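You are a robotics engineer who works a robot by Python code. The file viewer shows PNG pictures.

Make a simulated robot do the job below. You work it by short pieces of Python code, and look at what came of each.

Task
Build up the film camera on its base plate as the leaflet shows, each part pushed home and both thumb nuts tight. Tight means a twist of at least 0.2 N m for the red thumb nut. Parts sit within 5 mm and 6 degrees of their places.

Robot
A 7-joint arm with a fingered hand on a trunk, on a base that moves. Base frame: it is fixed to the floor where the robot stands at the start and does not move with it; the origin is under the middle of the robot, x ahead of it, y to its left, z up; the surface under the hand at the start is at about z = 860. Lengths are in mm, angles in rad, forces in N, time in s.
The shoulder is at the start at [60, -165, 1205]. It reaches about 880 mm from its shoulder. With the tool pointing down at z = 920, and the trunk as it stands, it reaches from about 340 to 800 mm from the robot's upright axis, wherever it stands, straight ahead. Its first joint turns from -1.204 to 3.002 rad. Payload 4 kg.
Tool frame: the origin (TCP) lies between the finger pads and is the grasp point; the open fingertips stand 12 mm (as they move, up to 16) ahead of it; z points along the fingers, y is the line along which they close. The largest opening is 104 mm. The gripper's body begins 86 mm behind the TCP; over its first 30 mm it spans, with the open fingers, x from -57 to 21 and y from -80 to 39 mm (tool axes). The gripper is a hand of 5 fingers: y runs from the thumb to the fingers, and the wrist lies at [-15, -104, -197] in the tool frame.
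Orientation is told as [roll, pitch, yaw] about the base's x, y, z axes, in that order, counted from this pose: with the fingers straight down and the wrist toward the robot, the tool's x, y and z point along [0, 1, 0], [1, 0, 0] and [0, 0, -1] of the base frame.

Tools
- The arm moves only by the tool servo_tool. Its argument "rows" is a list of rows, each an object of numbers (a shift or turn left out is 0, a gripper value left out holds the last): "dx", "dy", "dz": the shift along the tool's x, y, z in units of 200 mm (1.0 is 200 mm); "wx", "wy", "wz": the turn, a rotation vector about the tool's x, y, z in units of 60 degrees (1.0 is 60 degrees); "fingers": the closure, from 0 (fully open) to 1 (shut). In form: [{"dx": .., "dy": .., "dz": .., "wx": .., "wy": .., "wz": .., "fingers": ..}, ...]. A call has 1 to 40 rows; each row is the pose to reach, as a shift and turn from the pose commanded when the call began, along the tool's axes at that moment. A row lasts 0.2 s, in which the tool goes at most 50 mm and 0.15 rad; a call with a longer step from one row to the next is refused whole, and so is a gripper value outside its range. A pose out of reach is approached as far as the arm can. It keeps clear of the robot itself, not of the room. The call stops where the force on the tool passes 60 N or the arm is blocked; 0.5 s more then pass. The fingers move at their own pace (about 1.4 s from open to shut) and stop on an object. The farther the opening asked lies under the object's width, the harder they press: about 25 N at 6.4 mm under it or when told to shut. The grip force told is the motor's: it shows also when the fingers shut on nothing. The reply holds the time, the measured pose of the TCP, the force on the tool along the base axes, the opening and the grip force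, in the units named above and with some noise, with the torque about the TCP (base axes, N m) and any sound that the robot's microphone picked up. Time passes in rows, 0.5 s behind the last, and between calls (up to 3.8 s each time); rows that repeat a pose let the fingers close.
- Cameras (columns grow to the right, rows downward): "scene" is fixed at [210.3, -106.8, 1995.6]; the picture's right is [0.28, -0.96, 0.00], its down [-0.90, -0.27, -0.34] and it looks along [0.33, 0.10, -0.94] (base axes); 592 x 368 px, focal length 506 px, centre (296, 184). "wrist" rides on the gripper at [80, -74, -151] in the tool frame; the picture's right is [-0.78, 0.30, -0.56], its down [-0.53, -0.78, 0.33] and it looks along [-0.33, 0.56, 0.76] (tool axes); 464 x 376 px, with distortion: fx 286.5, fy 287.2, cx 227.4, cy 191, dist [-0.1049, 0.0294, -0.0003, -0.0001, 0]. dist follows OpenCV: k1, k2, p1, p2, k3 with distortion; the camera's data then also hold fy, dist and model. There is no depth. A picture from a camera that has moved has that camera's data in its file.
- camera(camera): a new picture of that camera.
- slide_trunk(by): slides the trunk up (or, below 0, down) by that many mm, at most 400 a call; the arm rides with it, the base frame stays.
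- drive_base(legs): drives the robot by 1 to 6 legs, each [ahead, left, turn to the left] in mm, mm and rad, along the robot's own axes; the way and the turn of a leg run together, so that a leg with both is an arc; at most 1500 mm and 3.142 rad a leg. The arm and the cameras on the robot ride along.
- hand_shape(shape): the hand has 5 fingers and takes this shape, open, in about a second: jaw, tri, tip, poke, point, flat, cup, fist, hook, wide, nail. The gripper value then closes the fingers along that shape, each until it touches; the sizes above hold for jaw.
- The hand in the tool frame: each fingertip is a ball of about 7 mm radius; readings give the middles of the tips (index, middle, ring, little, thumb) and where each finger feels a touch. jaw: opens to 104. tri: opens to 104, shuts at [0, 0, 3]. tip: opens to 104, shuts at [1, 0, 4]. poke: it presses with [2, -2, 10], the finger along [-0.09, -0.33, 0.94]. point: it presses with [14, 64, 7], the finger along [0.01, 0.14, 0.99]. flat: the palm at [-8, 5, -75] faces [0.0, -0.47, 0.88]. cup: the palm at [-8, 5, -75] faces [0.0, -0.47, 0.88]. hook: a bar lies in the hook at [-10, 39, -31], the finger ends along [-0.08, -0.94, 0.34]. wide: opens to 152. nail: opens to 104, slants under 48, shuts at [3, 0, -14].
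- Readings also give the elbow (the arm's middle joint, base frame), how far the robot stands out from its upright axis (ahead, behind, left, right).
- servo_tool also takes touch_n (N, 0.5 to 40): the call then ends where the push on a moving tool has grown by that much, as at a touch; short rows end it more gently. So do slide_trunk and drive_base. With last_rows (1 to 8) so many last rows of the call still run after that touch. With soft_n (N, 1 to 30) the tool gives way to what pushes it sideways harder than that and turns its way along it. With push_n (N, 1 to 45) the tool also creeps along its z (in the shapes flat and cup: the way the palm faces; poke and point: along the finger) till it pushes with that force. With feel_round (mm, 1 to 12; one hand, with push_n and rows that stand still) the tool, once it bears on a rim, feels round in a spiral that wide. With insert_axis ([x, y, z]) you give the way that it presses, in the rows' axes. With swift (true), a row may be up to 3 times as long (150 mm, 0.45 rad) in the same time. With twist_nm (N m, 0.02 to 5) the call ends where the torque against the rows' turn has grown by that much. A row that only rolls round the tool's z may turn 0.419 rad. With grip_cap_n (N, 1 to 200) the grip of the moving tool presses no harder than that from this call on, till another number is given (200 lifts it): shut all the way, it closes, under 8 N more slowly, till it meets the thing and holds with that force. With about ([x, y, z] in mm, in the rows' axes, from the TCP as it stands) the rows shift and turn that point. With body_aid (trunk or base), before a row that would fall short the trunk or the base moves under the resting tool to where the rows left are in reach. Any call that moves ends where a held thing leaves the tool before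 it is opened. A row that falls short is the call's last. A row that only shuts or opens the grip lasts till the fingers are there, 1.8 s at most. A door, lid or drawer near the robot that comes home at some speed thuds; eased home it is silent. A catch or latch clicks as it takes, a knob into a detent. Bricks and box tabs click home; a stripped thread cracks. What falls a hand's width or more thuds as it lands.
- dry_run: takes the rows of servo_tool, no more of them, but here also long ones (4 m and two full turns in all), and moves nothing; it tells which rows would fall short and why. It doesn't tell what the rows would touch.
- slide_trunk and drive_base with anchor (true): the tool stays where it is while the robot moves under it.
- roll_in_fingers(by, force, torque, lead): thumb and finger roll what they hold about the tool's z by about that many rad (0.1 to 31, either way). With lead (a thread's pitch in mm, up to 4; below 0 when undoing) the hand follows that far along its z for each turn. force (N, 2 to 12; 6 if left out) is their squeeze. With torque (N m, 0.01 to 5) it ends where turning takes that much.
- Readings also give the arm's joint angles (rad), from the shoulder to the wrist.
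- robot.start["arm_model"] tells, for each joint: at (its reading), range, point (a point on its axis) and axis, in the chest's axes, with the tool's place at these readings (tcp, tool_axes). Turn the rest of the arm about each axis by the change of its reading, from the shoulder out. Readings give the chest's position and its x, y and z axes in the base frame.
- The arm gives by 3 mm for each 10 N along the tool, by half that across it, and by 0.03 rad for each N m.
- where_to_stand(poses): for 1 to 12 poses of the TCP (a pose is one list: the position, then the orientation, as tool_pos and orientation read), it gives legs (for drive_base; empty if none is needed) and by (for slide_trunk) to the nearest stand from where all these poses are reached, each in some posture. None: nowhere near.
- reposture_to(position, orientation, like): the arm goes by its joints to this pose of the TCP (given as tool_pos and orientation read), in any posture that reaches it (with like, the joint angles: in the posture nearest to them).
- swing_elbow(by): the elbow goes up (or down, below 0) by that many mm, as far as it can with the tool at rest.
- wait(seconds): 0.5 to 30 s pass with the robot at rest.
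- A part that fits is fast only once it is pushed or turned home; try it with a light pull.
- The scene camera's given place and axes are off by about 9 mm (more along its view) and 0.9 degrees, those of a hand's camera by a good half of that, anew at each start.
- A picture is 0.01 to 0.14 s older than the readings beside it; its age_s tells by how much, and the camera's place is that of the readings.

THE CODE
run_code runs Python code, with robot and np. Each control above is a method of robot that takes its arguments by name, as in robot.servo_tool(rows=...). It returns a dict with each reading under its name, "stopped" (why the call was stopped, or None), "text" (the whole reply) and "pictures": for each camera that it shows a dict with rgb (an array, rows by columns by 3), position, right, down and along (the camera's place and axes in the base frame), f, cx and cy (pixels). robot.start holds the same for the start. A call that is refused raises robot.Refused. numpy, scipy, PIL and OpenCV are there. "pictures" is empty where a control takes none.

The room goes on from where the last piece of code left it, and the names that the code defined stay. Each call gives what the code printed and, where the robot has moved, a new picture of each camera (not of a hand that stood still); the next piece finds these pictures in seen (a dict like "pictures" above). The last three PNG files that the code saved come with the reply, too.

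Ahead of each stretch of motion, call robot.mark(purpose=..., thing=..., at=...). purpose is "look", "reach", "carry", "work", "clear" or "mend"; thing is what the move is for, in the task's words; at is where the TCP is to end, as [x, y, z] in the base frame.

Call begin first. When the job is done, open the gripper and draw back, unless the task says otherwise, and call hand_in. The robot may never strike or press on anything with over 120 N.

Request:
begin()

```text
The code runs in /workdir/runs/start0.
t: 0.0
tool_pos: [465.8, -234.5, 1184.4]
orientation: [0.002, 0.0, 0.0]
force: [-0.1, 0.2, 1.0]
ft_torque: [0.02, 0.02, 0.0]
opening: 103.7
grasp_force: 0.1
shape: jaw
fingertips: [[5.3, 57.9, 2.9], [-11.3, 59.6, 4.2], [-28.4, 59.5, -0.3], [-42.7, 57.7, -18.7], [-0.2, -58.7, 2.0]]
joint angles: [1.283, 1.035, -0.569, 2.122, -1.876, 1.902, -2.335]
elbow: [239.0, -451.5, 1168.3]
trunk travel left (down, up): [-700.0, 210.0]
robot x, y, heading: [-0.1, 0.8, 0.001]
stands out: [543.0, 240.0, 240.0, 536.0]
chest position: [1.2, -4.5, 1205.1]
chest axes: [[1.0, 0.0, -0.002], [0.0, 1.0, 0.0032], [0.002, -0.0032, 1.0]]
at 0 s; pictures: scene, wrist
```

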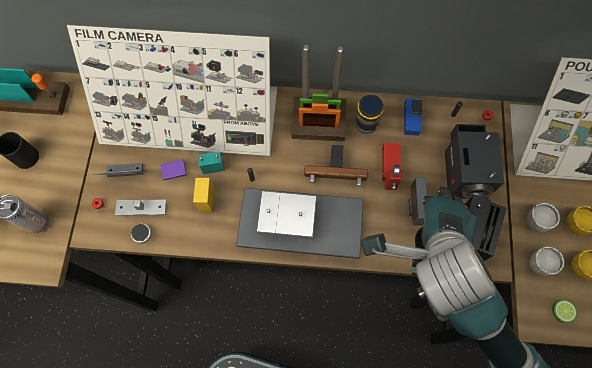

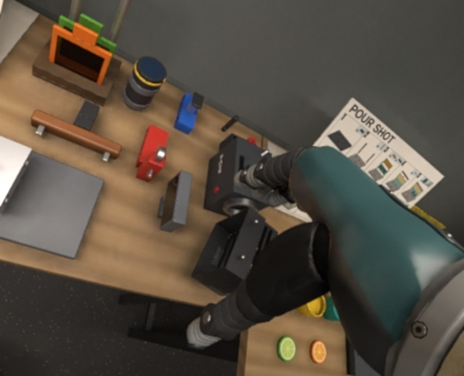

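```python
from PIL import Image
import cv2
print(robot.start.keys())
for k,v in robot.start.items():
    if k not in('pictures','text'): print(k,v)
P=robot.start['pictures']
for k,v in P.items():
    print(k,{a:b for a,b in v.items() if a!='rgb'})
def crop(rgb,box,s,name):
    x0,y0,x1,y1=box
    im=Image.fromarray(rgb[y0:y1,x0:x1]).resize(((x1-x0)*s,(y1-y0)*s),Image.LANCZOS)
    im.save(name)
crop(P['scene']['rgb'],(60,15,290,165),6,'a.png')
crop(P['scene']['rgb'],(70,130,300,270),6,'b.png')
crop(P['scene']['rgb'],(280,30,530,270),5,'c.png')
```

```text
dict_keys(['stopped', 'text', 't', 'tool_pos', 'orientation', 'force', 'ft_torque', 'opening', 'grasp_force', 'shape', 'fingertips', 'joint angles', 'elbow', 'trunk travel left (down, up)', 'robot x, y, heading', 'stands out', 'chest position', 'chest axes', 'pictures', 'arm_model'])
stopped None
t 0.0
tool_pos [465.8, -234.5, 1184.4]
orientation [0.002, 0.0, 0.0]
force [-0.1, 0.2, 1.0]
ft_torque [0.02, 0.02, 0.0]
opening 103.7
grasp_force 0.1
shape jaw
fingertips [[5.3, 57.9, 2.9], [-11.3, 59.6, 4.2], [-28.4, 59.5, -0.3], [-42.7, 57.7, -18.7], [-0.2, -58.7, 2.0]]
joint angles [1.283, 1.035, -0.569, 2.122, -1.876, 1.902, -2.335]
elbow [239.0, -451.5, 1168.3]
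trunk travel left (down, up) [-700.0, 210.0]
robot x, y, heading [-0.1, 0.8, 0.001]
stands out [543.0, 240.0, 240.0, 536.0]
chest position [1.2, -4.5, 1205.1]
chest axes [[1.0, 0.0, -0.002], [0.0, 1.0, 0.0032], [0.002, -0.0032, 1.0]]
arm_model {'at': [1.28334, 1.0355, -0.56845, 2.12145, -1.87571, 1.90223, -2.33543], 'range': [[-1.15192, 2.96706], [-0.40143, 2.56563], [-2.56563, 2.56563], [0.03491, 2.51327], [-2.86234, 2.86234], [-2.00713, 2.00713], [-3.00197, 3.00197]], 'point': [[57.5, -91.1, 0.3], [57.5, -161.1, 0.5], [107.5, -248.9, -13.8], [237.6, -448.2, -33.8], [286.3, -389.7, 37.5], [357.0, -240.4, 179.2], [390.2, -240.7, 135.4]], 'axis': [[0.0, -1.0, 0.0032], [-0.2816, -0.0031, -0.9595], [0.4894, -0.8606, -0.1409], [-0.5439, -0.4276, 0.722], [0.3248, 0.6861, 0.651], [-0.5748, 0.6898, -0.4403], [0.6045, -0.0047, -0.7966]], 'slides': [False, False, False, False, False, False, False], 'tcp': [462.1, -226.6, -17.8], 'tool_axes': [[0.0001, 1.0, -0.0058], [1.0, -0.0001, 0.0033], [0.0033, -0.0058, -1.0]]}
scene {'position': array([ 210.3, -106.8, 1995.6]), 'right': array([ 0.2836, -0.959 ,  0.    ]), 'down': array([-0.9009, -0.2664, -0.3428]), 'along': array([ 0.3287,  0.0972, -0.9394]), 'f': 505.5, 'cx': 296.0, 'cy': 184.0, 'age_s': 0.023}
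wrist {'position': array([ 391.7, -152.9, 1334. ]), 'right': array([ 0.2979, -0.7758,  0.5563]), 'down': array([-0.7754, -0.5365, -0.333 ]), 'along': array([ 0.5568, -0.3322, -0.7613]), 'f': 286.5, 'cx': 227.4, 'cy': 191.0, 'fy': 287.2, 'dist': array([-1.049e-01,  2.940e-02, -3.000e-04, -1.000e-04,  0.000e+00]), 'model': 'radial', 'age_s': 0.029}
at 0 s; pictures: a.png, b.png, c.png
```

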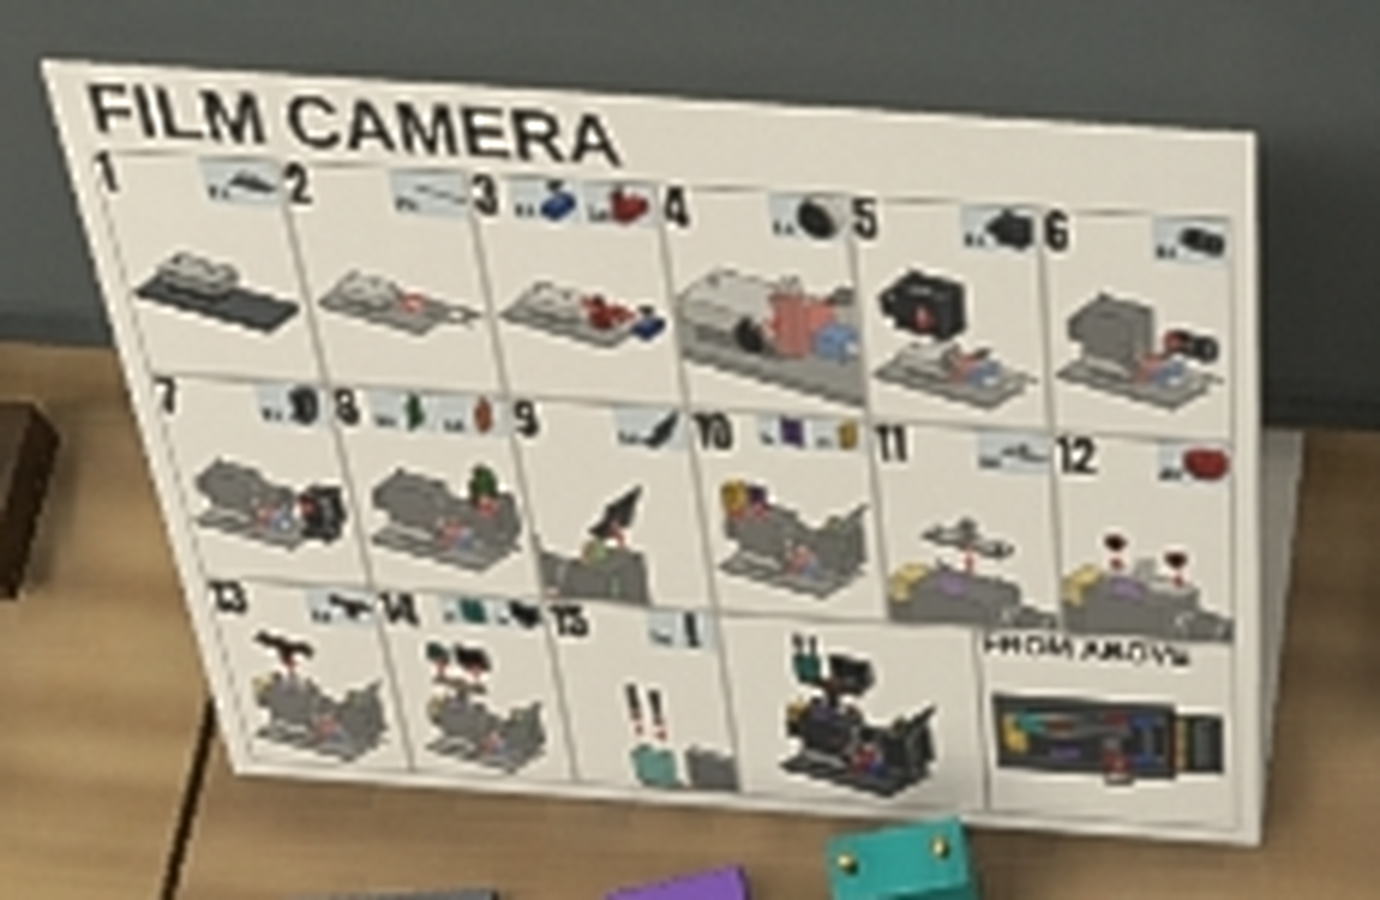

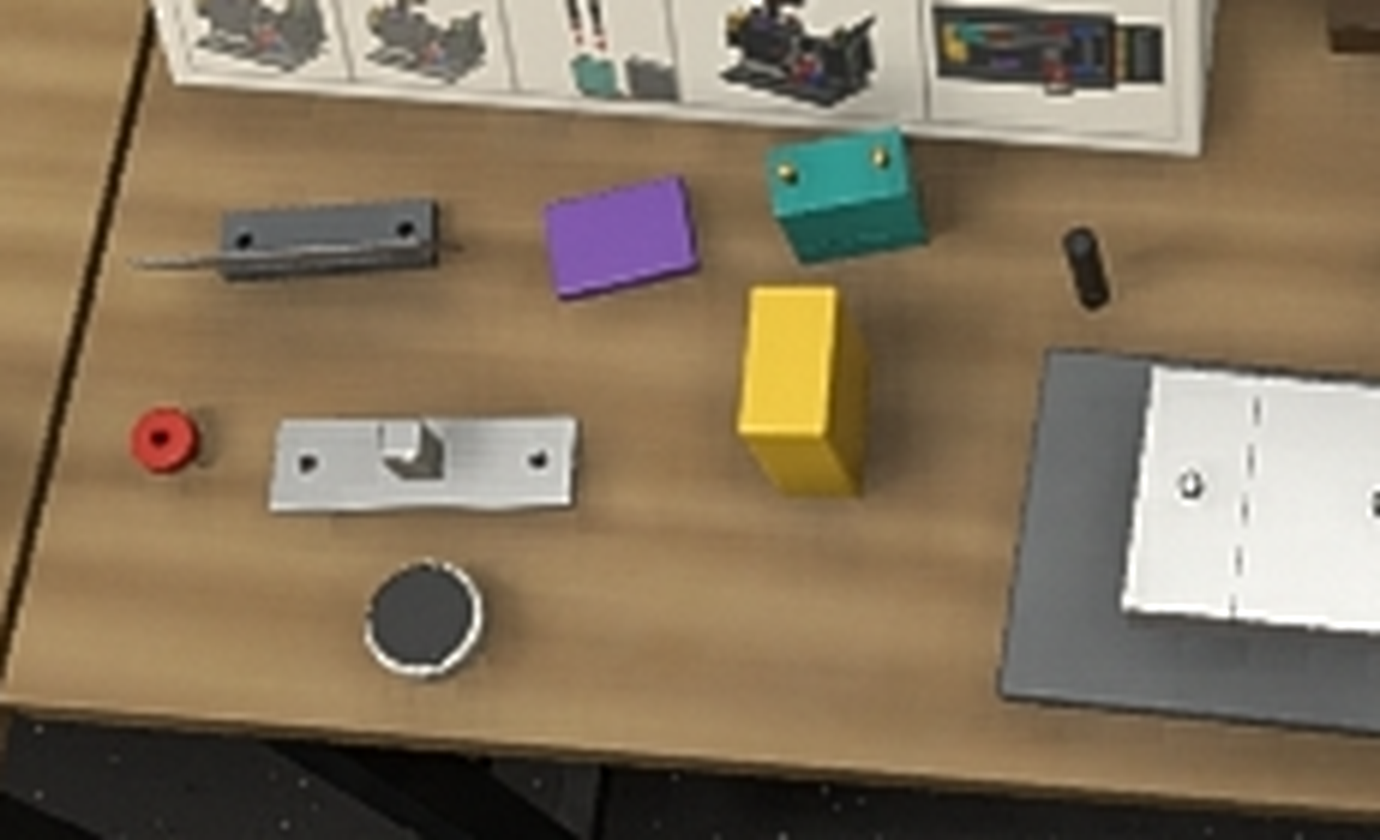

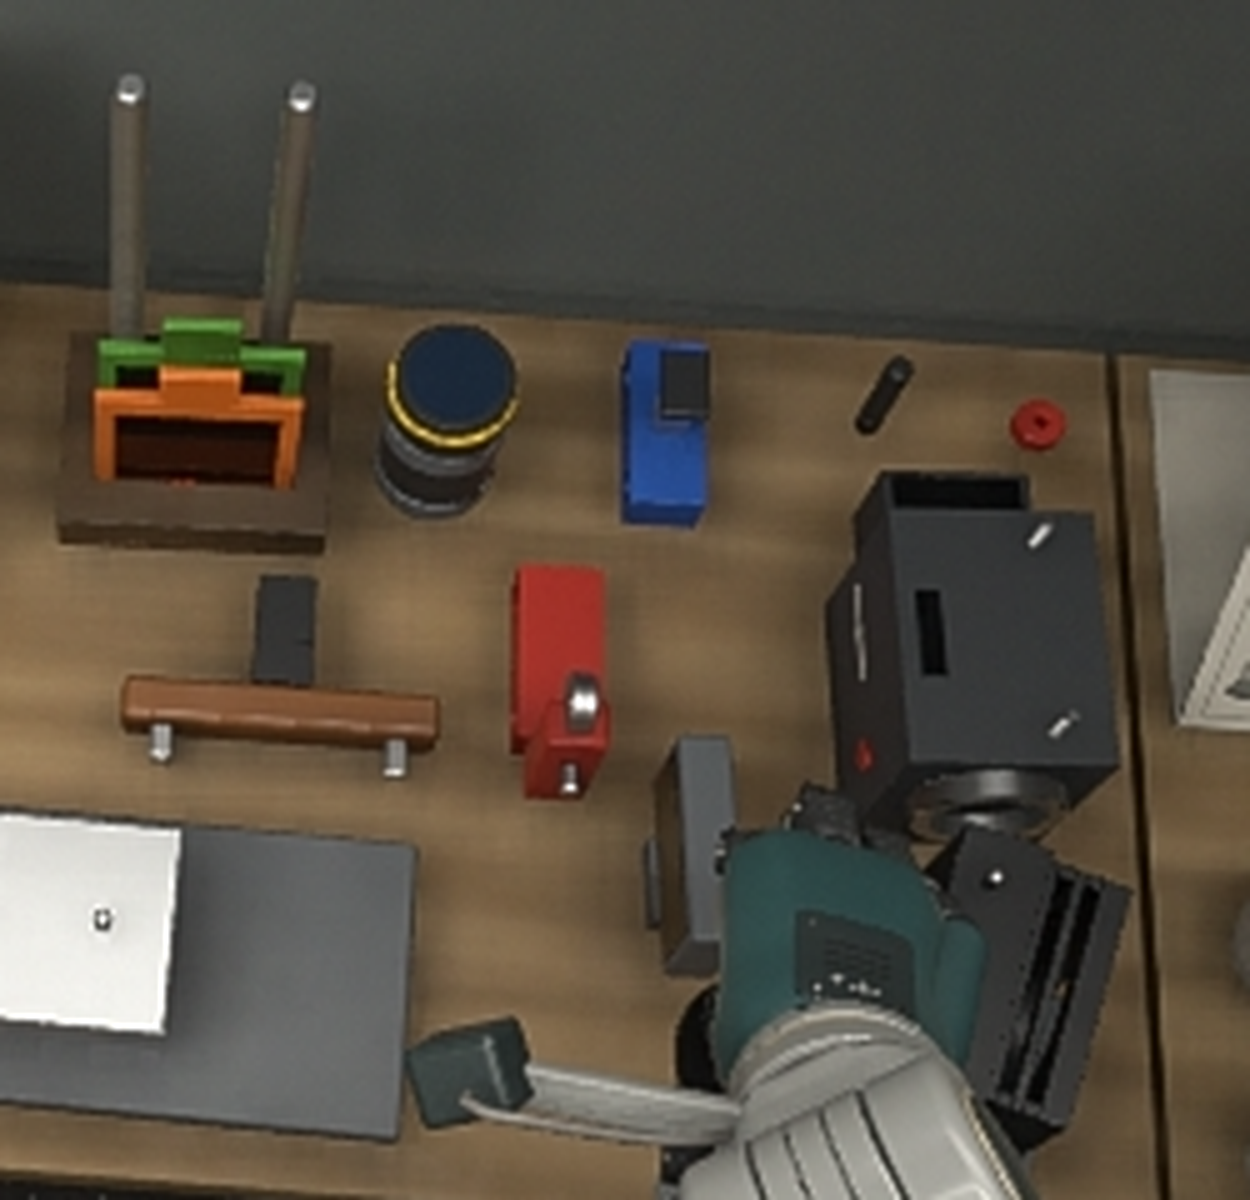

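```python
from scipy.spatial.transform import Rotation as Rot
np.set_printoptions(precision=1,suppress=True,linewidth=160)
def snap(cam,n=6):
    ims=[];p=None
    for i in range(n):
        r=robot.camera(camera=cam); p=r['pictures'][cam]; ims.append(p['rgb'].astype(float))
    p=dict(p); p['rgb']=np.clip(np.mean(ims,0),0,255).astype(np.uint8); p['fl']=np.mean(ims,0)
    p['r']={k:v for k,v in r.items() if k!='pictures'}
    return p
def ray(p,u,v):
    if 'dist' in p:
        K=np.array([[p['f'],0,p['cx']],[0,p['fy'],p['cy']],[0,0,1]])
        x,y=cv2.undistortPointsIter(np.array([[[u,v]]],float),K,np.array(p['dist']),None,None,(cv2.TERM_CRITERIA_COUNT,50,0))[0,0]
    else:
        x,y=(u-p['cx'])/p['f'],(v-p['cy'])/p['f']
    d=x*np.array(p['right'])+y*np.array(p['down'])+np.array(p['along'])
    return np.array(p['position'],float),d/np.linalg.norm(d)
def onz(p,u,v,z):
    o,d=ray(p,u,v); return o+d*(z-o[2])/d[2]
def proj(p,X):
    X=np.asarray(X,float); q=X-np.array(p['position'])
    x=q@p['right']/(q@p['along']); y=q@p['down']/(q@p['along'])
    if 'dist' in p:
        k1,k2,p1,p2,k3=p['dist']; r2=x*x+y*y; s=1+k1*r2+k2*r2*r2
        x,y=x*s+2*p1*x*y+p2*(r2+2*x*x), y*s+p1*(r2+2*y*y)+2*p2*x*y
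        return np.stack([p['cx']+p['f']*x,p['cy']+p['fy']*y],-1)
    return np.stack([p['cx']+p['f']*x,p['cy']+p['f']*y],-1)
import time
S0=snap('scene',12); W0=snap('wrist',8)
print(S0['r']['t'],W0['r']['t'], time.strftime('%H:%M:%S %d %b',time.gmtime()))
for n,(u,v) in dict(tabFL=(70,247),tabFR=(512,269),tabBR=(502,101),plFL=(237,246),plFR=(360,257),plBR=(363,199),plBL=(244,188),lfL=(99,144),lfR=(270,155)).items():
    print(n,onz(S0,u,v,860))
Image.fromarray(S0['rgb']).resize((592*3,368*3),Image.LANCZOS).save('a.png')
Image.fromarray(W0['rgb']).resize((464*3,376*3),Image.LANCZOS).save('b.png')
crop(S0['rgb'],(60,15,290,165),7,'c.png')
```

```text
Traceback (most recent call last):
  File "code2", line 31, in <module>
    print(S0['r']['t'],W0['r']['t'], time.strftime('%H:%M:%S %d %b',time.gmtime()))
          ~~~~~~~^^^^^
KeyError: 't'
at 0 s; pictures: none, as the robot has not moved
```

```python
print(S0['r'])
for n,(u,v) in dict(tabFL=(70,247),tabFR=(512,269),tabBR=(502,101),plFL=(237,246),plFR=(360,257),plBR=(363,199),plBL=(244,188),lfL=(99,144),lfR=(270,155)).items():
    print(n,onz(S0,u,v,860))
Image.fromarray(S0['rgb']).resize((592*3,368*3),Image.LANCZOS).save('a.png')
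Image.fromarray(W0['rgb']).resize((464*3,376*3),Image.LANCZOS).save('b.png')
crop(S0['rgb'],(60,15,290,165),7,'c.png')
```

```text
{'stopped': None, 'text': 'taken', 'taken': ''}
tabFL [313.9 463.  860. ]
tabFR [ 550.2 -513.8  860. ]
tabBR [ 971.8 -428.1  860. ]
plFL [424.5  97.4 860. ]
plFR [ 479.6 -178.8  860. ]
plBR [ 616.4 -152.   860. ]
plBL [562.7 126.7 860. ]
lfL [570.6 505.7 860. ]
lfR [662.  93. 860.]
at 0 s; pictures: a.png, b.png, c.png
```

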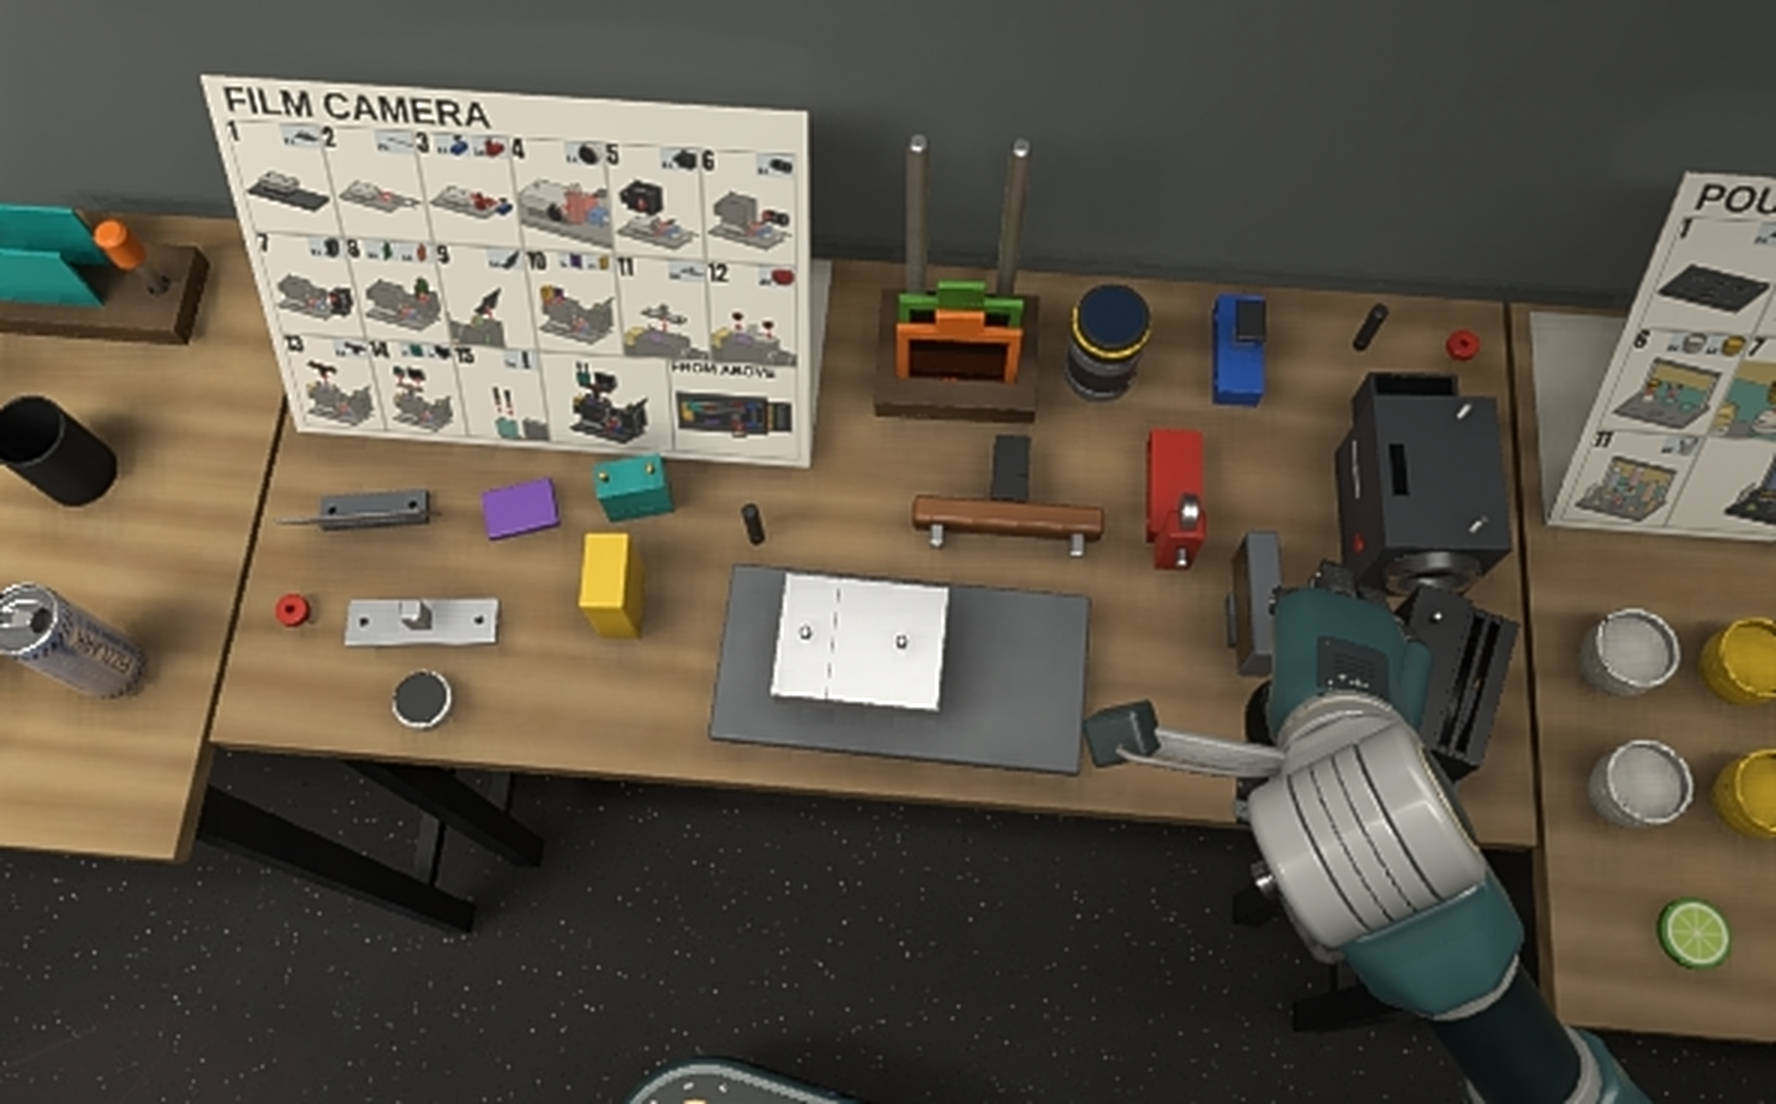

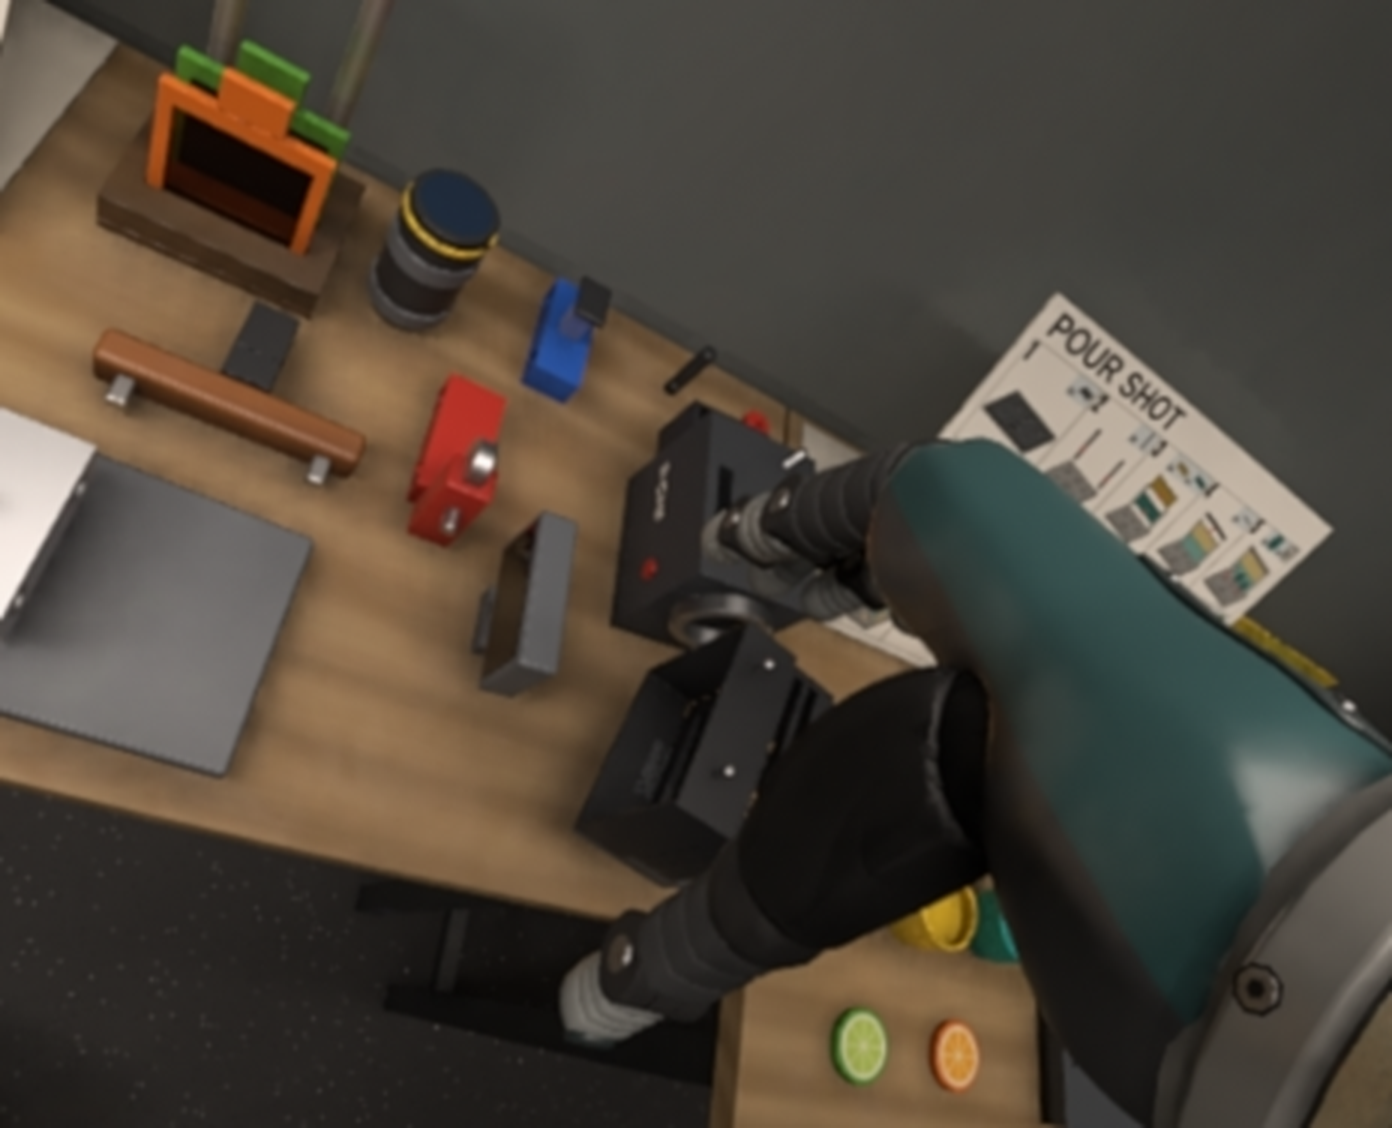

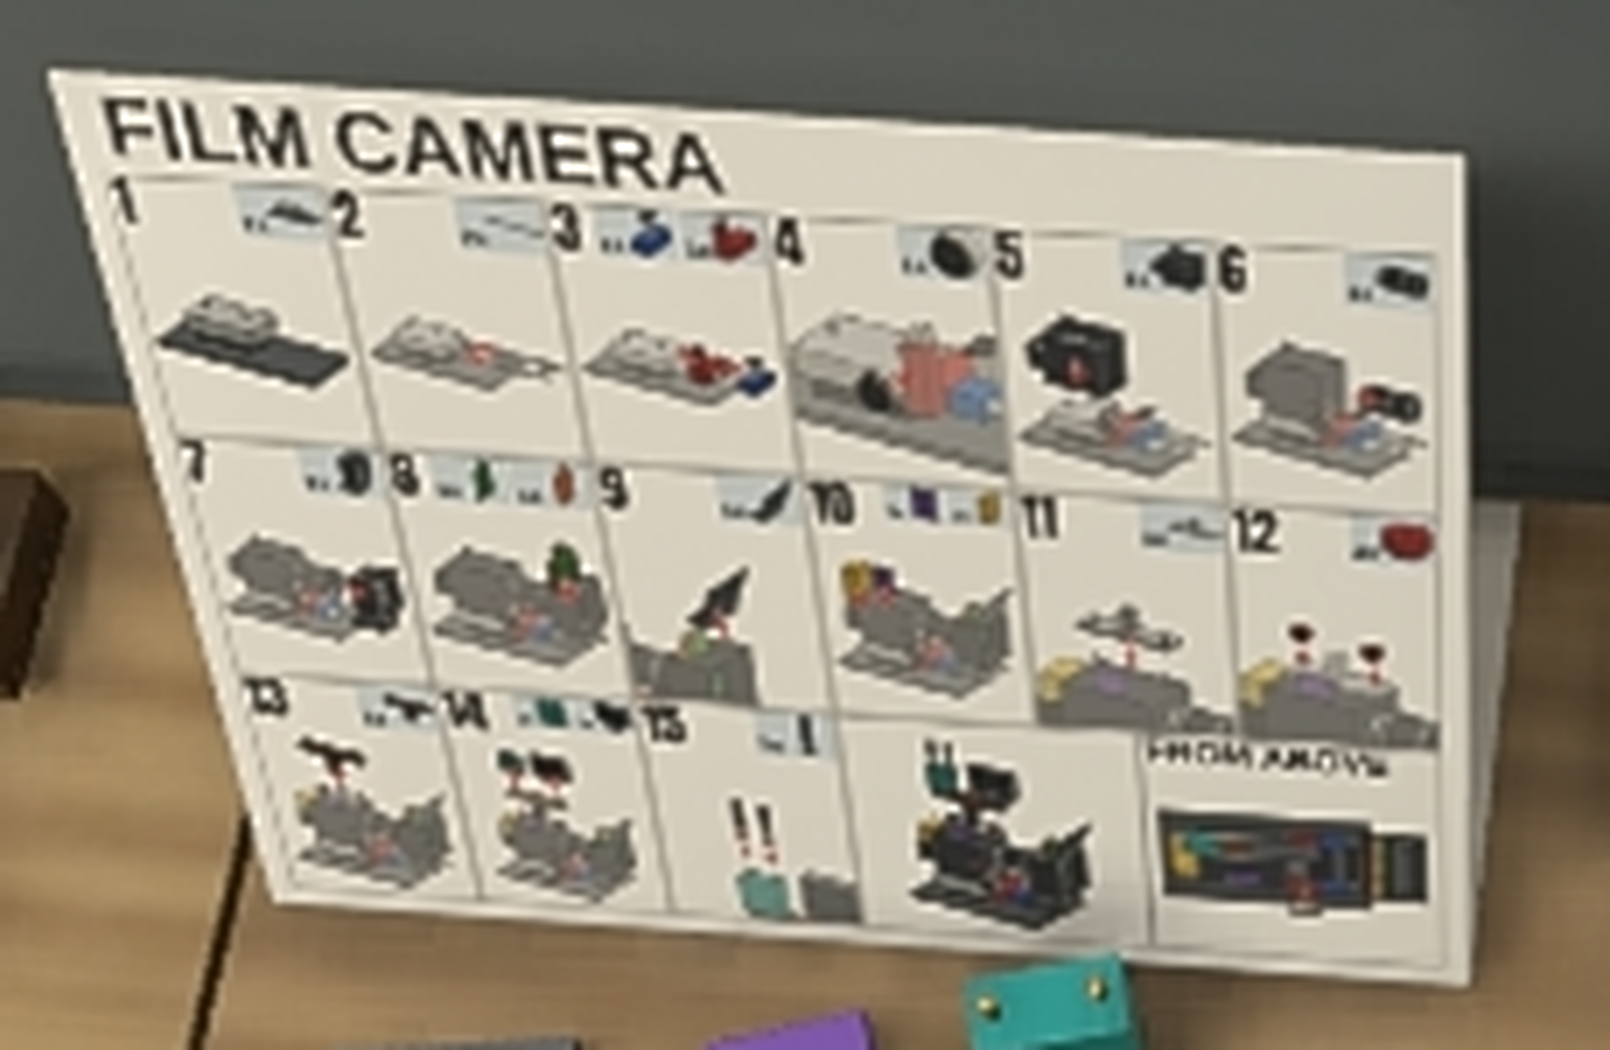

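```python
def tri(obs):
    A=np.zeros((3,3));b=np.zeros(3);rs=[]
    for p,u,v in obs:
        o,d=ray(p,u,v);M=np.eye(3)-np.outer(d,d);A+=M;b+=M@o;rs.append((o,M))
    X=np.linalg.solve(A,b)
    return X,np.array([np.linalg.norm(M@(X-o)) for o,M in rs])
def f3(x): return (x+0.5)/3-0.5
pairs=dict(plFR=((1079,773),(224,774)),plBR=((1090,598),(313,541)),brBR=((949,588),(96,446)),lens=((1113,316),(452,207)),
 blueTop=((1251,320),(594,302)),ant=((1380,311),(709,354)),antb=((1360,343),(672,388)),redpin=((1189,511),(482,461)),org=((961,313),(261,78)),grn=((961,285),(276,57)),
 mbpin=((1438,616),(769,664)),stud=((1469,405),(802,455)),rec=((1358,544),(650,570)),rackFL=((874,400),(97,197)),rackFR=((1035,405),(317,296)),lime=((1694,932),(860,1046)))
for n,(a,b) in pairs.items():
    X,e=tri([(S0,f3(a[0]),f3(a[1])),(W0,f3(b[0]),f3(b[1]))]);print(n,X,e)
```

```text
plFR [ 453.7 -166.7  974.7] [4.4 4.4]
plBR [ 603.6 -145.3  883.1] [7.2 7.2]
brBR [558.9 -46.4 946.4] [4.9 4.9]
lens [ 819.2 -101.2  934.2] [9.6 9.6]
blueTop [ 880.9 -211.9  883.2] [8.7 8.7]
ant [ 932.6 -316.1  866.5] [8.9 8.9]
antb [ 932.  -316.   810.3] [8.7 8.7]
redpin [ 691.8 -199.8  902.2] [7. 7.]
org [758.8   6.1 984.1] [7.6 7.6]
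grn [786.6  13.6 976.1] [7.7 7.7]
mbpin [ 639.  -386.3  966.3] [4.1 4.1]
stud [ 827.5 -386.   936.7] [6.5 6.5]
rec [ 731.  -344.7  845.9] [5.8 5.8]
rackFL [719.7  63.1 873.3] [8.3 8.3]
rackFR [762.5 -60.6 857. ] [9.1 9.1]
lime [ 505.6 -662.2  805.8] [0.4 0.4]
at 0 s; pictures: none, as the robot has not moved
```

```python
from scipy.optimize import least_squares, minimize
AM=robot.start['arm_model']
R0=np.array([[0,1,0],[1,0,0],[0,0,-1]],float).T
def o2R(o): return Rot.from_euler('xyz',o).as_matrix()@R0
def R2o(R): return Rot.from_matrix(R@R0.T).as_euler('xyz')
def rv(v): return Rot.from_rotvec(np.asarray(v,float)).as_matrix()
def lg(R): return Rot.from_matrix(R).as_rotvec()
def Rz(a): return rv([0,0,a])
def unit(v): v=np.asarray(v,float); return v/np.linalg.norm(v)
qa=np.array(AM['at']);PT=np.array(AM['point']);AX=np.array([unit(a) for a in AM['axis']]);RG=np.array(AM['range'])
TA=Rot.from_matrix(np.array(AM['tool_axes']).T).as_matrix();TC=np.array(AM['tcp'])
def _rod(a,t):
    K=np.array([[0,-a[2],a[1]],[a[2],0,-a[0]],[-a[1],a[0],0]]);return np.eye(3)+np.sin(t)*K+(1-np.cos(t))*K@K
def fk(q,full=False):
    R=np.eye(3);t=np.zeros(3);pts=[];axs=[]
    for i in range(7):
        pts.append(R@PT[i]+t);axs.append(R@AX[i])
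        Ri=_rod(AX[i],q[i]-qa[i]);ti=PT[i]-Ri@PT[i]
        t=R@ti+t;R=R@Ri
    if full: return R@TC+t,R@TA,np.array(pts),np.array(axs)
    return R@TC+t,R@TA
def ik(p,R,q0,it=60,wn=0.15):
    # chest frame; damped LS with joint centring
    q=np.array(q0,float);mid=RG.mean(1);half=(RG[:,1]-RG[:,0])/2
    for k in range(it):
        pp,RR,pts,axs=fk(q,True)
        e=np.r_[(p-pp)/300,lg(R@RR.T)]
        J=np.r_[np.cross(axs,pp-pts).T/300,axs.T]
        Ji=J.T@np.linalg.inv(J@J.T+1e-3*np.eye(6))
        s=(q-mid)/half; g=-s**5/half
        dq=Ji@e+(np.eye(7)-Ji@J)@g*wn*(k<it-5)
        dq*=min(1,0.3/np.abs(dq).max()) if np.abs(dq).max()>0 else 1
        q=np.clip(q+dq,RG[:,0]+0.02,RG[:,1]-0.02)
    pp,RR=fk(q)
    return q,np.linalg.norm(p-pp),np.linalg.norm(lg(R@RR.T))
pp,RR,pts,axs=fk(qa,True)
print('joints in tool',(pts-pp)@RR, (axs@RR)[-1]*100)
pp,RR,pts,axs=fk(np.zeros(7),True);print(pts,axs*100,pp,RR*100)
Rw=o2R(robot.start['orientation']);w=P['wrist']
print('cam in tool',(w['position']-robot.start['tool_pos'])@Rw,w['right']@Rw*100,w['down']@Rw*100,w['along']@Rw*100)
print(W0['position'],W0['along']*100)
```

```text
joints in tool [[ 135.3 -404.6  -20.2]
 [  65.3 -404.5  -20. ]
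 [ -22.4 -354.6   -5. ]
 [-221.5 -224.5   16.5]
 [-163.4 -175.6  -54.9]
 [ -15.  -104.4 -197.3]
 [ -15.   -71.4 -153.4]] [-0.  60.2 79.9]
[[  57.5  -91.1    0.3]
 [  57.5 -161.1    0.5]
 [  57.8 -161.4 -101.5]
 [  78.2 -162.2 -339.5]
 [  58.5 -162.5 -441.9]
 [  58.9 -163.1 -659.5]
 [  59.  -163.3 -714.5]] [[   0.  -100.     0.3]
 [-100.    -0.    -0.2]
 [   0.2   -0.3 -100. ]
 [  -0.  -100.     0.3]
 [   0.2   -0.3 -100. ]
 [   0.  -100.     0.3]
 [   0.2   -0.3 -100. ]] [  24.1 -148.8 -880.1] [[  0.   80.  -60. ]
 [100.   -0.2  -0.3]
 [ -0.3 -60.  -80. ]]
cam in tool [  81.9  -74.1 -149.4] [-77.5  29.8 -55.8] [-53.7 -77.5  33.2] [-33.4  55.7  76.1]
[ 391.7 -152.9 1334. ] [ 55.7 -33.2 -76.1]
at 0 s; pictures: none, as the robot has not moved
```

```python
cs=np.array([[203,76],[808,112],[810,466],[297,432]],float);cs=f3(cs)
def lf(x):
    o=np.array([x[0],x[1],862.]);e=np.array([np.sin(x[2]),-np.cos(x[2]),0]);n=np.array([np.cos(x[2]),np.sin(x[2]),0])
    up=np.cos(x[3])*np.array([0,0,1.])+np.sin(x[3])*n
    return np.array([o+up*x[5],o+up*x[5]+e*x[4],o+e*x[4],o])
r=least_squares(lambda x:(proj(S0,lf(x))-cs).ravel(),[570,505,0.2,0.3,420,300]);print(r.x,np.degrees(r.x[2:4]),r.fun);LF=lf(r.x);print(LF)
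CT=np.array([80.5,-74,-150.5]);CR=Rot.from_matrix(np.array([w['right']@Rw,w['down']@Rw,w['along']@Rw]).T).as_matrix()
def vcam(p,R):
    d={k:W0[k] for k in('f','fy','cx','cy','dist')};M=R@CR
    d.update(position=p+R@CT,right=M[:,0],down=M[:,1],along=M[:,2]);return d
mask=np.zeros((376,464),np.uint8)
cv2.fillPoly(mask,[(np.array([[700,520],[780,470],[900,440],[1000,440],[1392,760],[1392,1128],[1150,1128],[990,880],[690,1020],[600,1050],[555,990],[690,880],[760,770],[920,670],[800,615],[705,560]])/3).astype(np.int32)],255)
DT=cv2.distanceTransform(np.pad(255-mask,1),cv2.DIST_L2,5)[1:-1,1:-1]
# rough hand hull points in tool frame
HP=np.array([[x,y,z] for x in(-58,24) for y,z in((74,11),(74,-30),(41,-129),(-68,11),(-80,-86),(-80,-129))]+[[80,-74,-135],[100,-74,-151],[-15,-150,-197]],float)
e=unit(LF[2]-LF[3]);up=unit(LF[0]-LF[3]);nn=np.cross(e,up)
Wd,Ht=r.x[4],r.x[5]
from scipy.ndimage import map_coordinates
def score(x,pts):
    p=x[:3]*100;R=o2R(x[3:]);c=vcam(p,R)
    dep=(pts-c['position'])@c['along']
    uv=proj(c,pts);ue=proj(c,pts+e);uu=proj(c,pts+up)
    res=np.array([np.linalg.svd(np.array([a,b]))[1][1] for a,b in zip(ue-uv,uu-uv)])
    uc=np.clip(uv,0,[463,375]);out=np.linalg.norm(uv-uc,axis=1)
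    vis=map_coordinates(SD,[uc[:,1],uc[:,0]],order=1)-out
    H=p+HP@R.T;cl=((H-LF[3])@nn).min();zc=H[:,2].min()-980
    return res.min(),vis.min(),cl,zc
SD=DT-cv2.distanceTransform(mask,cv2.DIST_L2,5)
def best(a0,a1,b0,b1):
    pts=np.array([LF[3]+e*Wd*a+up*Ht*b for a in np.linspace(a0,a1,4) for b in np.linspace(b0,b1,4)])
    def cost(x):
        r_,v,cl,zc=score(x,pts);return -r_+0.02*max(0,3-v)+0.05*max(0,40-cl)+0.05*max(0,-zc)+0.15*np.sum((x[3:]-[0,-0.3,0.45])**2)
    c=pts.mean(0)+nn*120-up*0+e*30
    bs=min((minimize(cost,np.r_[c/100,0,pt,yw],method='Nelder-Mead',options=dict(maxfev=1200)) for pt,yw in((-0.4,0.5),(-0.7,0.3))),key=lambda r:r.fun)
    print((a0,a1,b0,b1),bs.x[:3]*100,np.degrees(bs.x[3:]),np.round(score(bs.x,pts),2));return bs.x
for reg in[(0.03,.97,0.03,.88),(0.03,.5,0.03,.88),(.5,.97,0.03,.88),(0.03,.5,.35,.88),(.5,.97,.35,.88),(0.03,.5,0.03,.55),(.5,.97,0.03,.55)]:
    best(*reg)
```

```text
[570.4 505.4   0.2   0.5 420.7 302. ] [12.4 29.9] [-0.1  0.   0.4  0.  -0.4 -0.1  0.1  0.1]
[[ 717.4  537.8 1123.8]
 [ 808.   127.  1123.8]
 [ 661.    94.5  862. ]
 [ 570.4  505.4  862. ]]
(0.03, 0.97, 0.03, 0.88) [ 590.1  238.2 1032.2] [ -0.  -24.5  33.4] [  0.8 -21.   52.1  14. ]
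(0.03, 0.5, 0.03, 0.88) [ 579.4  337.2 1022.8] [  0.  -24.5  29.3] [ 0.9 -1.3 40.   4.6]
(0.5, 0.97, 0.03, 0.88) [ 605.5  166.5 1125.5] [  0.1 -27.8  21.2] [  0.7   3.  109.  104. ]
(0.03, 0.5, 0.35, 0.88) [ 628.   333.5 1102.3] [  0.  -26.2  30.9] [ 1.   5.  40.  82.3]
(0.5, 0.97, 0.35, 0.88) [ 670.   149.8 1098.8] [  0.  -26.9  26.5] [ 0.9  3.  40.  78.2]
(0.03, 0.5, 0.03, 0.55) [ 584.5  331.7 1021.6] [ -0.1 -27.4  27.4] [ 0.9  6.5 40.   0.5]
(0.5, 0.97, 0.03, 0.55) [ 631.8  132.7 1031.2] [ -0.  -27.4  30.7] [ 1.   5.6 40.  10.1]
at 0 s; pictures: none, as the robot has not moved
```

```python
LOG=[];ST={k:v for k,v in robot.start.items() if k!='pictures'};PICS={'S0':S0,'W0':W0}
W0['st']=dict(ST)
def upd(r,show=True):
    global ST
    ST={k:v for k,v in r.items() if k!='pictures'};LOG.append(ST)
    if show:
        ex={k:v for k,v in ST.items() if k not in KNOWN}
        print('t',ST['t'],'pos',ST['tool_pos'],'ori',np.degrees(ST['orientation']),'F',ST['force'],'T',ST['ft_torque'],'open',ST['opening'],'grip',ST['grasp_force'],'| stop:',ST['stopped'],ex if ex else '')
    return r
KNOWN=set(robot.start.keys())
def cur(): return np.array(ST['tool_pos'],float),o2R(ST['orientation'])
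def wsnap(name,n=6):
    p=snap('wrist',n);p['st']=dict(ST);PICS[name]=p;return p
def ssnap(name,n=6):
    p=snap('scene',n);p['st']=dict(ST);PICS[name]=p;return p
def show(p,name='a.png',box=None,s=3,gam=1.0):
    im=p['fl'] if 'fl' in p else p['rgb'].astype(float)
    im=np.clip(255*(im/255)**gam,0,255).astype(np.uint8)
    if box is None: box=(0,0,im.shape[1],im.shape[0])
    crop(im,box,s,name)
robot.mark(purpose='look',thing='leaflet',at=[580,-137,1184])
r=upd(robot.drive_base(legs=[[78,-6,0.2]]));print(r['text'])
W1=wsnap('W1');S1=ssnap('S1')
p,R=cur();print((W1['position']-p)@R)
show(W1,'a.png')
```

```text
t 1.8 pos [582.9, -134.6, 1184.8] ori [ 0.2  0.1 11.3] F [-0.6, -0.8, -0.1] T [-0.01, 0.01, 0.01] open 103.6 grip 0.1 | stop: None 
t: 1.8
tool_pos: [582.9, -134.6, 1184.8]
orientation: [0.003, 0.002, 0.198]
force: [-0.6, -0.8, -0.1]
ft_torque: [-0.01, 0.01, 0.01]
opening: 103.6
grasp_force: 0.1
shape: jaw
fingertips: [[5.3, 57.9, 2.9], [-11.3, 59.6, 4.2], [-28.4, 59.5, -0.3], [-42.7, 57.7, -18.7], [-0.2, -58.7, 2.0]]
joint angles: [1.285, 1.035, -0.567, 2.122, -1.873, 1.904, -2.334]
elbow: [403.9, -391.6, 1169.6]
trunk travel left (down, up): [-700.0, 210.0]
robot x, y, heading: [75.5, 1.9, 0.2]
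stands out: [543.0, 240.0, 240.0, 536.0]
chest position: [81.5, -1.2, 1204.8]
chest axes: [[0.9801, 0.1986, -0.002], [-0.1986, 0.9801, 0.0032], [0.0026, -0.0027, 1.0]]
[  81.3  -75.9 -150.4]
at 2 s; pictures: scene, wrist, a.png
```

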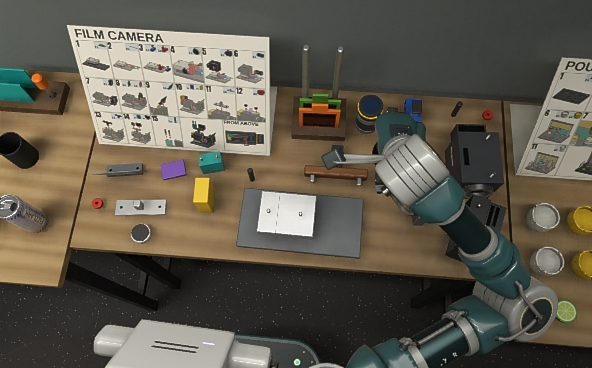

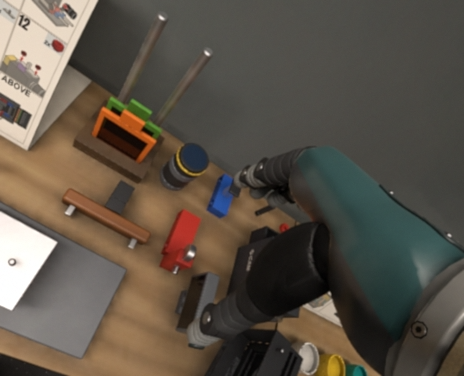

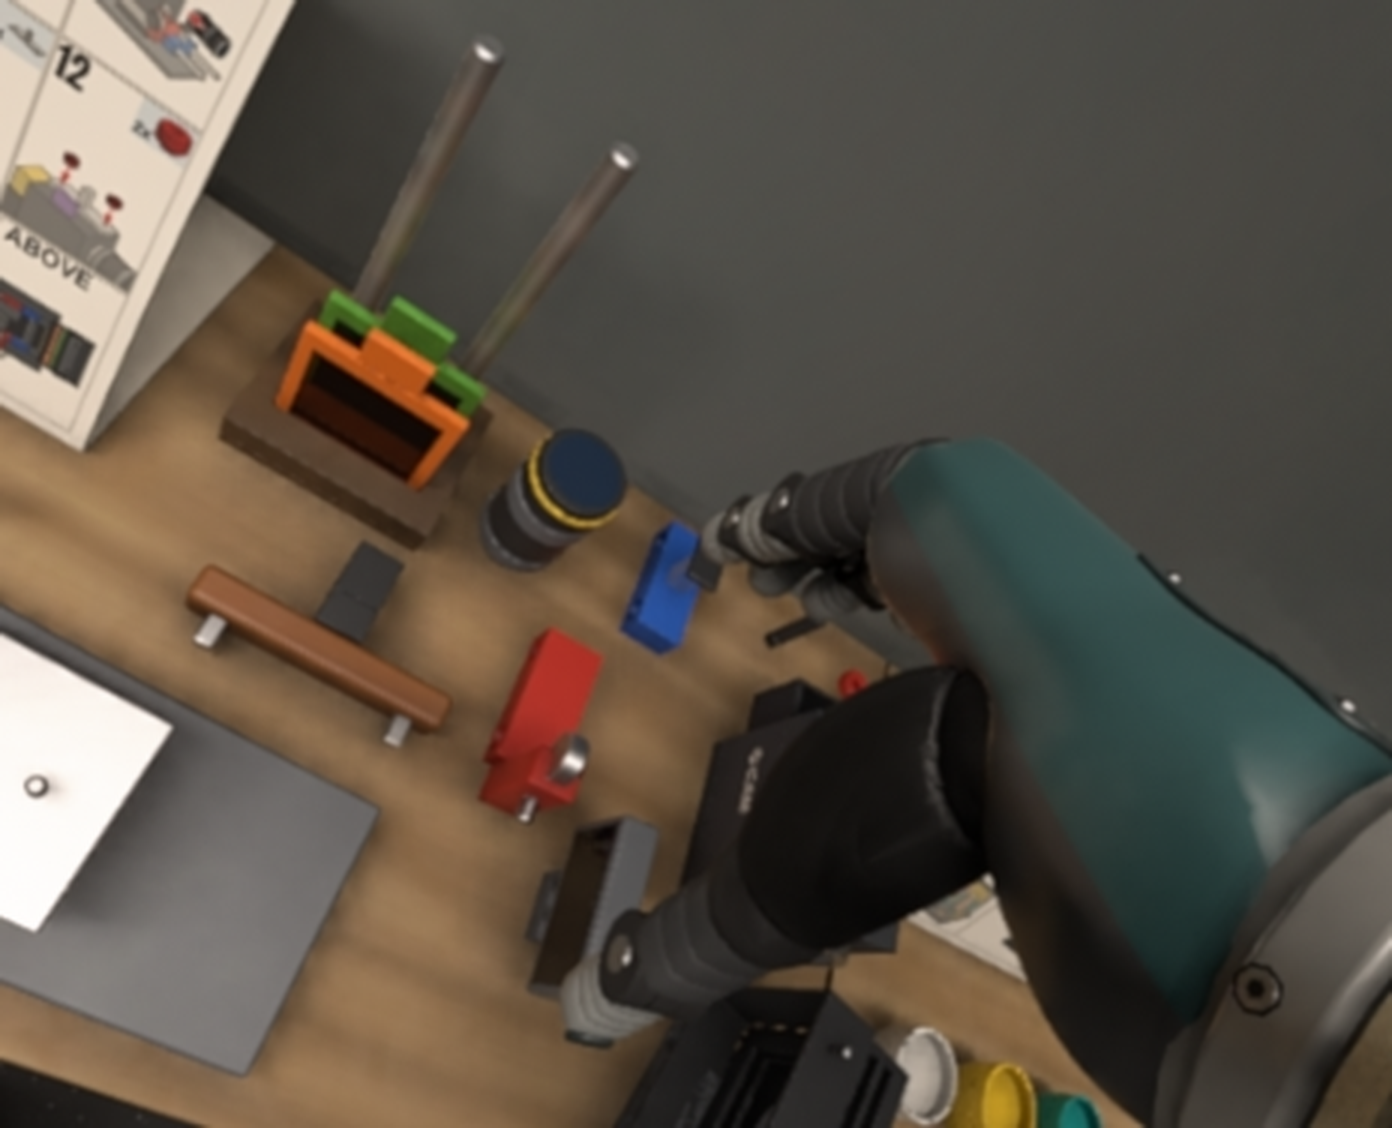

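```python
def campose():
    c=robot.camera(camera='wrist')['pictures']['wrist']
    M=Rot.from_matrix(np.array([c['right'],c['down'],c['along']]).T).as_matrix();R=M@CR.T
    return np.array(c['position'])-R@CT,R
def path(p0,R0_,wps,v=40,w=0.125,blend=0.0,ease=True):
    # wps: list of (p,R[,fingers]); returns list of (p,R,f) one per row, corners rounded
    Ps=[np.array(p0,float)];Rs=[R0_];Fs=[FING]
    for x in wps:
        Ps.append(np.array(x[0],float));Rs.append(x[1] if x[1] is not None else Rs[-1]);Fs.append(x[2] if len(x)>2 and x[2] is not None else Fs[-1])
    dp=[];dq=[];df=[]
    for i in range(1,len(Ps)):
        d=lg(Rs[i]@Rs[i-1].T);vi=wps[i-1][3] if len(wps[i-1])>3 else v
        T=max(np.linalg.norm(Ps[i]-Ps[i-1])/vi,np.linalg.norm(d)/w,abs(Fs[i]-Fs[i-1])/0.15,0.05);n=max(1,int(np.ceil(T*20)))
        for k in range(1,n+1):
            s=k/n;dp.append(Ps[i-1]+(Ps[i]-Ps[i-1])*s);dq.append(Rot.from_matrix(rv(d*s)@Rs[i-1]).as_quat());df.append(Fs[i-1]+(Fs[i]-Fs[i-1])*s)
    q0=Rot.from_matrix(Rs[0]).as_quat();X=[np.r_[Ps[0],q0,Fs[0]]]
    for a,b,c in zip(dp,dq,df):
        if b@X[-1][3:7]<0:b=-b
        X.append(np.r_[a,b,c])
    X=np.array(X);k=int(20*(blend if blend else (1.5 if ease else 0.05)))
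    k=max(k,1);X=np.r_[np.repeat(X[:1],k-1,0),X,np.repeat(X[-1:],k-1,0)]
    X=np.stack([np.convolve(X[:,j],np.ones(k)/k,'valid') for j in range(8)],1)
    n=int(np.ceil((len(X)-1)/20));idx=np.linspace(0,len(X)-1,n+1)[1:]
    X=np.stack([np.interp(idx,np.arange(len(X)),X[:,j]) for j in range(8)],1)
    return [(x[:3],Rot.from_quat(x[3:7]).as_matrix(),float(np.clip(x[7],0,1))) for x in X]
FING=0.0
def torows(p0,R,poses):
    rows=[]
    for p,Rr,f in poses:
        d=R.T@(p-p0)/200;a=lg(R.T@Rr)/(np.pi/3)
        rows.append(dict(dx=float(d[0]),dy=float(d[1]),dz=float(d[2]),wx=float(a[0]),wy=float(a[1]),wz=float(a[2]),fingers=float(f)))
    return rows
def chest():
    return np.array(ST['chest position'],float),Rot.from_matrix(np.array(ST['chest axes']).T).as_matrix()
def sim(poses,q=None,dz=0,ch=None,verbose=True):
    c,Rc=ch or chest();c=c+[0,0,dz];q=np.array(ST['joint angles'] if q is None else q);worst=0;Q=[]
    for x in poses:
        q,e1,e2=ik(Rc.T@(x[0]-c),Rc.T@x[1],q,it=12,wn=0.05);worst=max(worst,e1+300*e2);Q.append(q)
    Q=np.array(Q);mg=np.minimum(Q-RG[:,0],RG[:,1]-Q).min(0)
    if verbose: print('sim n',len(poses),'err %.1f'%worst,'q',np.round(q,2).tolist(),'margin',np.round(mg,2).tolist(),'elbow',c+Rc@fk(q,True)[2][3])
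    return q
def dry(wps,**k):
    p0,R=campose();ps=path(p0,R,wps,**k);sim(ps)
    if len(ps)>40: ps=[ps[int(round(i))] for i in np.linspace(0,len(ps)-1,40)]
    print(robot.dry_run(rows=torows(p0,R,ps))['text'])
def go(wps,v=40,w=0.125,blend=0.0,ease=True,hold=0,base=None,**kw):
    global FING,CMD
    p0,R=base or campose();ps=path(p0,R,wps,v,w,blend,ease);ps+=ps[-1:]*hold
    while ps:
        n=len(ps) if len(ps)<=40 else min(40,len(ps)-8)
        seg,ps=ps[:n],ps[n:]
        r=upd(robot.servo_tool(rows=torows(p0,R,seg),**kw));FING=seg[-1][2];p0,R=seg[-1][:2];CMD=(p0,R)
        if r['stopped']:
            CMD=None;break
    pc,Rc=campose();print('  at',pc,np.degrees(R2o(Rc)),'err',pc-seg[-1][0],np.degrees(lg(Rc@seg[-1][1].T)))
    return r
def D(*a): return o2R(np.radians(a))
print(campose(),campose()[0])
L1=([575,0,1125],D(0,-10,24));L2=([640,135,1070],D(0,-27,27));L3=([600,330,1070],D(0,-26,30))
dry([L1,L2,L3])
```

```text
(array([ 580.7, -134.3, 1184.7]), array([[-0.2,  1. , -0. ],
       [ 1. ,  0.2,  0. ],
       [ 0. , -0. , -1. ]])) [ 580.7 -134.3 1184.7]
sim n 15 err 0.0 q [1.41, 0.07, -1.41, 1.69, -2.76, 1.38, -1.86] margin [1.56, 0.48, 1.15, 0.24, 0.07, 0.15, 0.68] elbow [ 500.8  -86.1 1152.6]
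every row is in reach
fingertips at the last pose, as now bent (base frame): [[642.0, 363.0, 1092.0], [652.0, 349.0, 1092.0], [659.0, 333.0, 1095.0], [658.0, 315.0, 1112.0], [554.0, 304.0, 1042.0]]
at 2 s; pictures: scene, wrist
```

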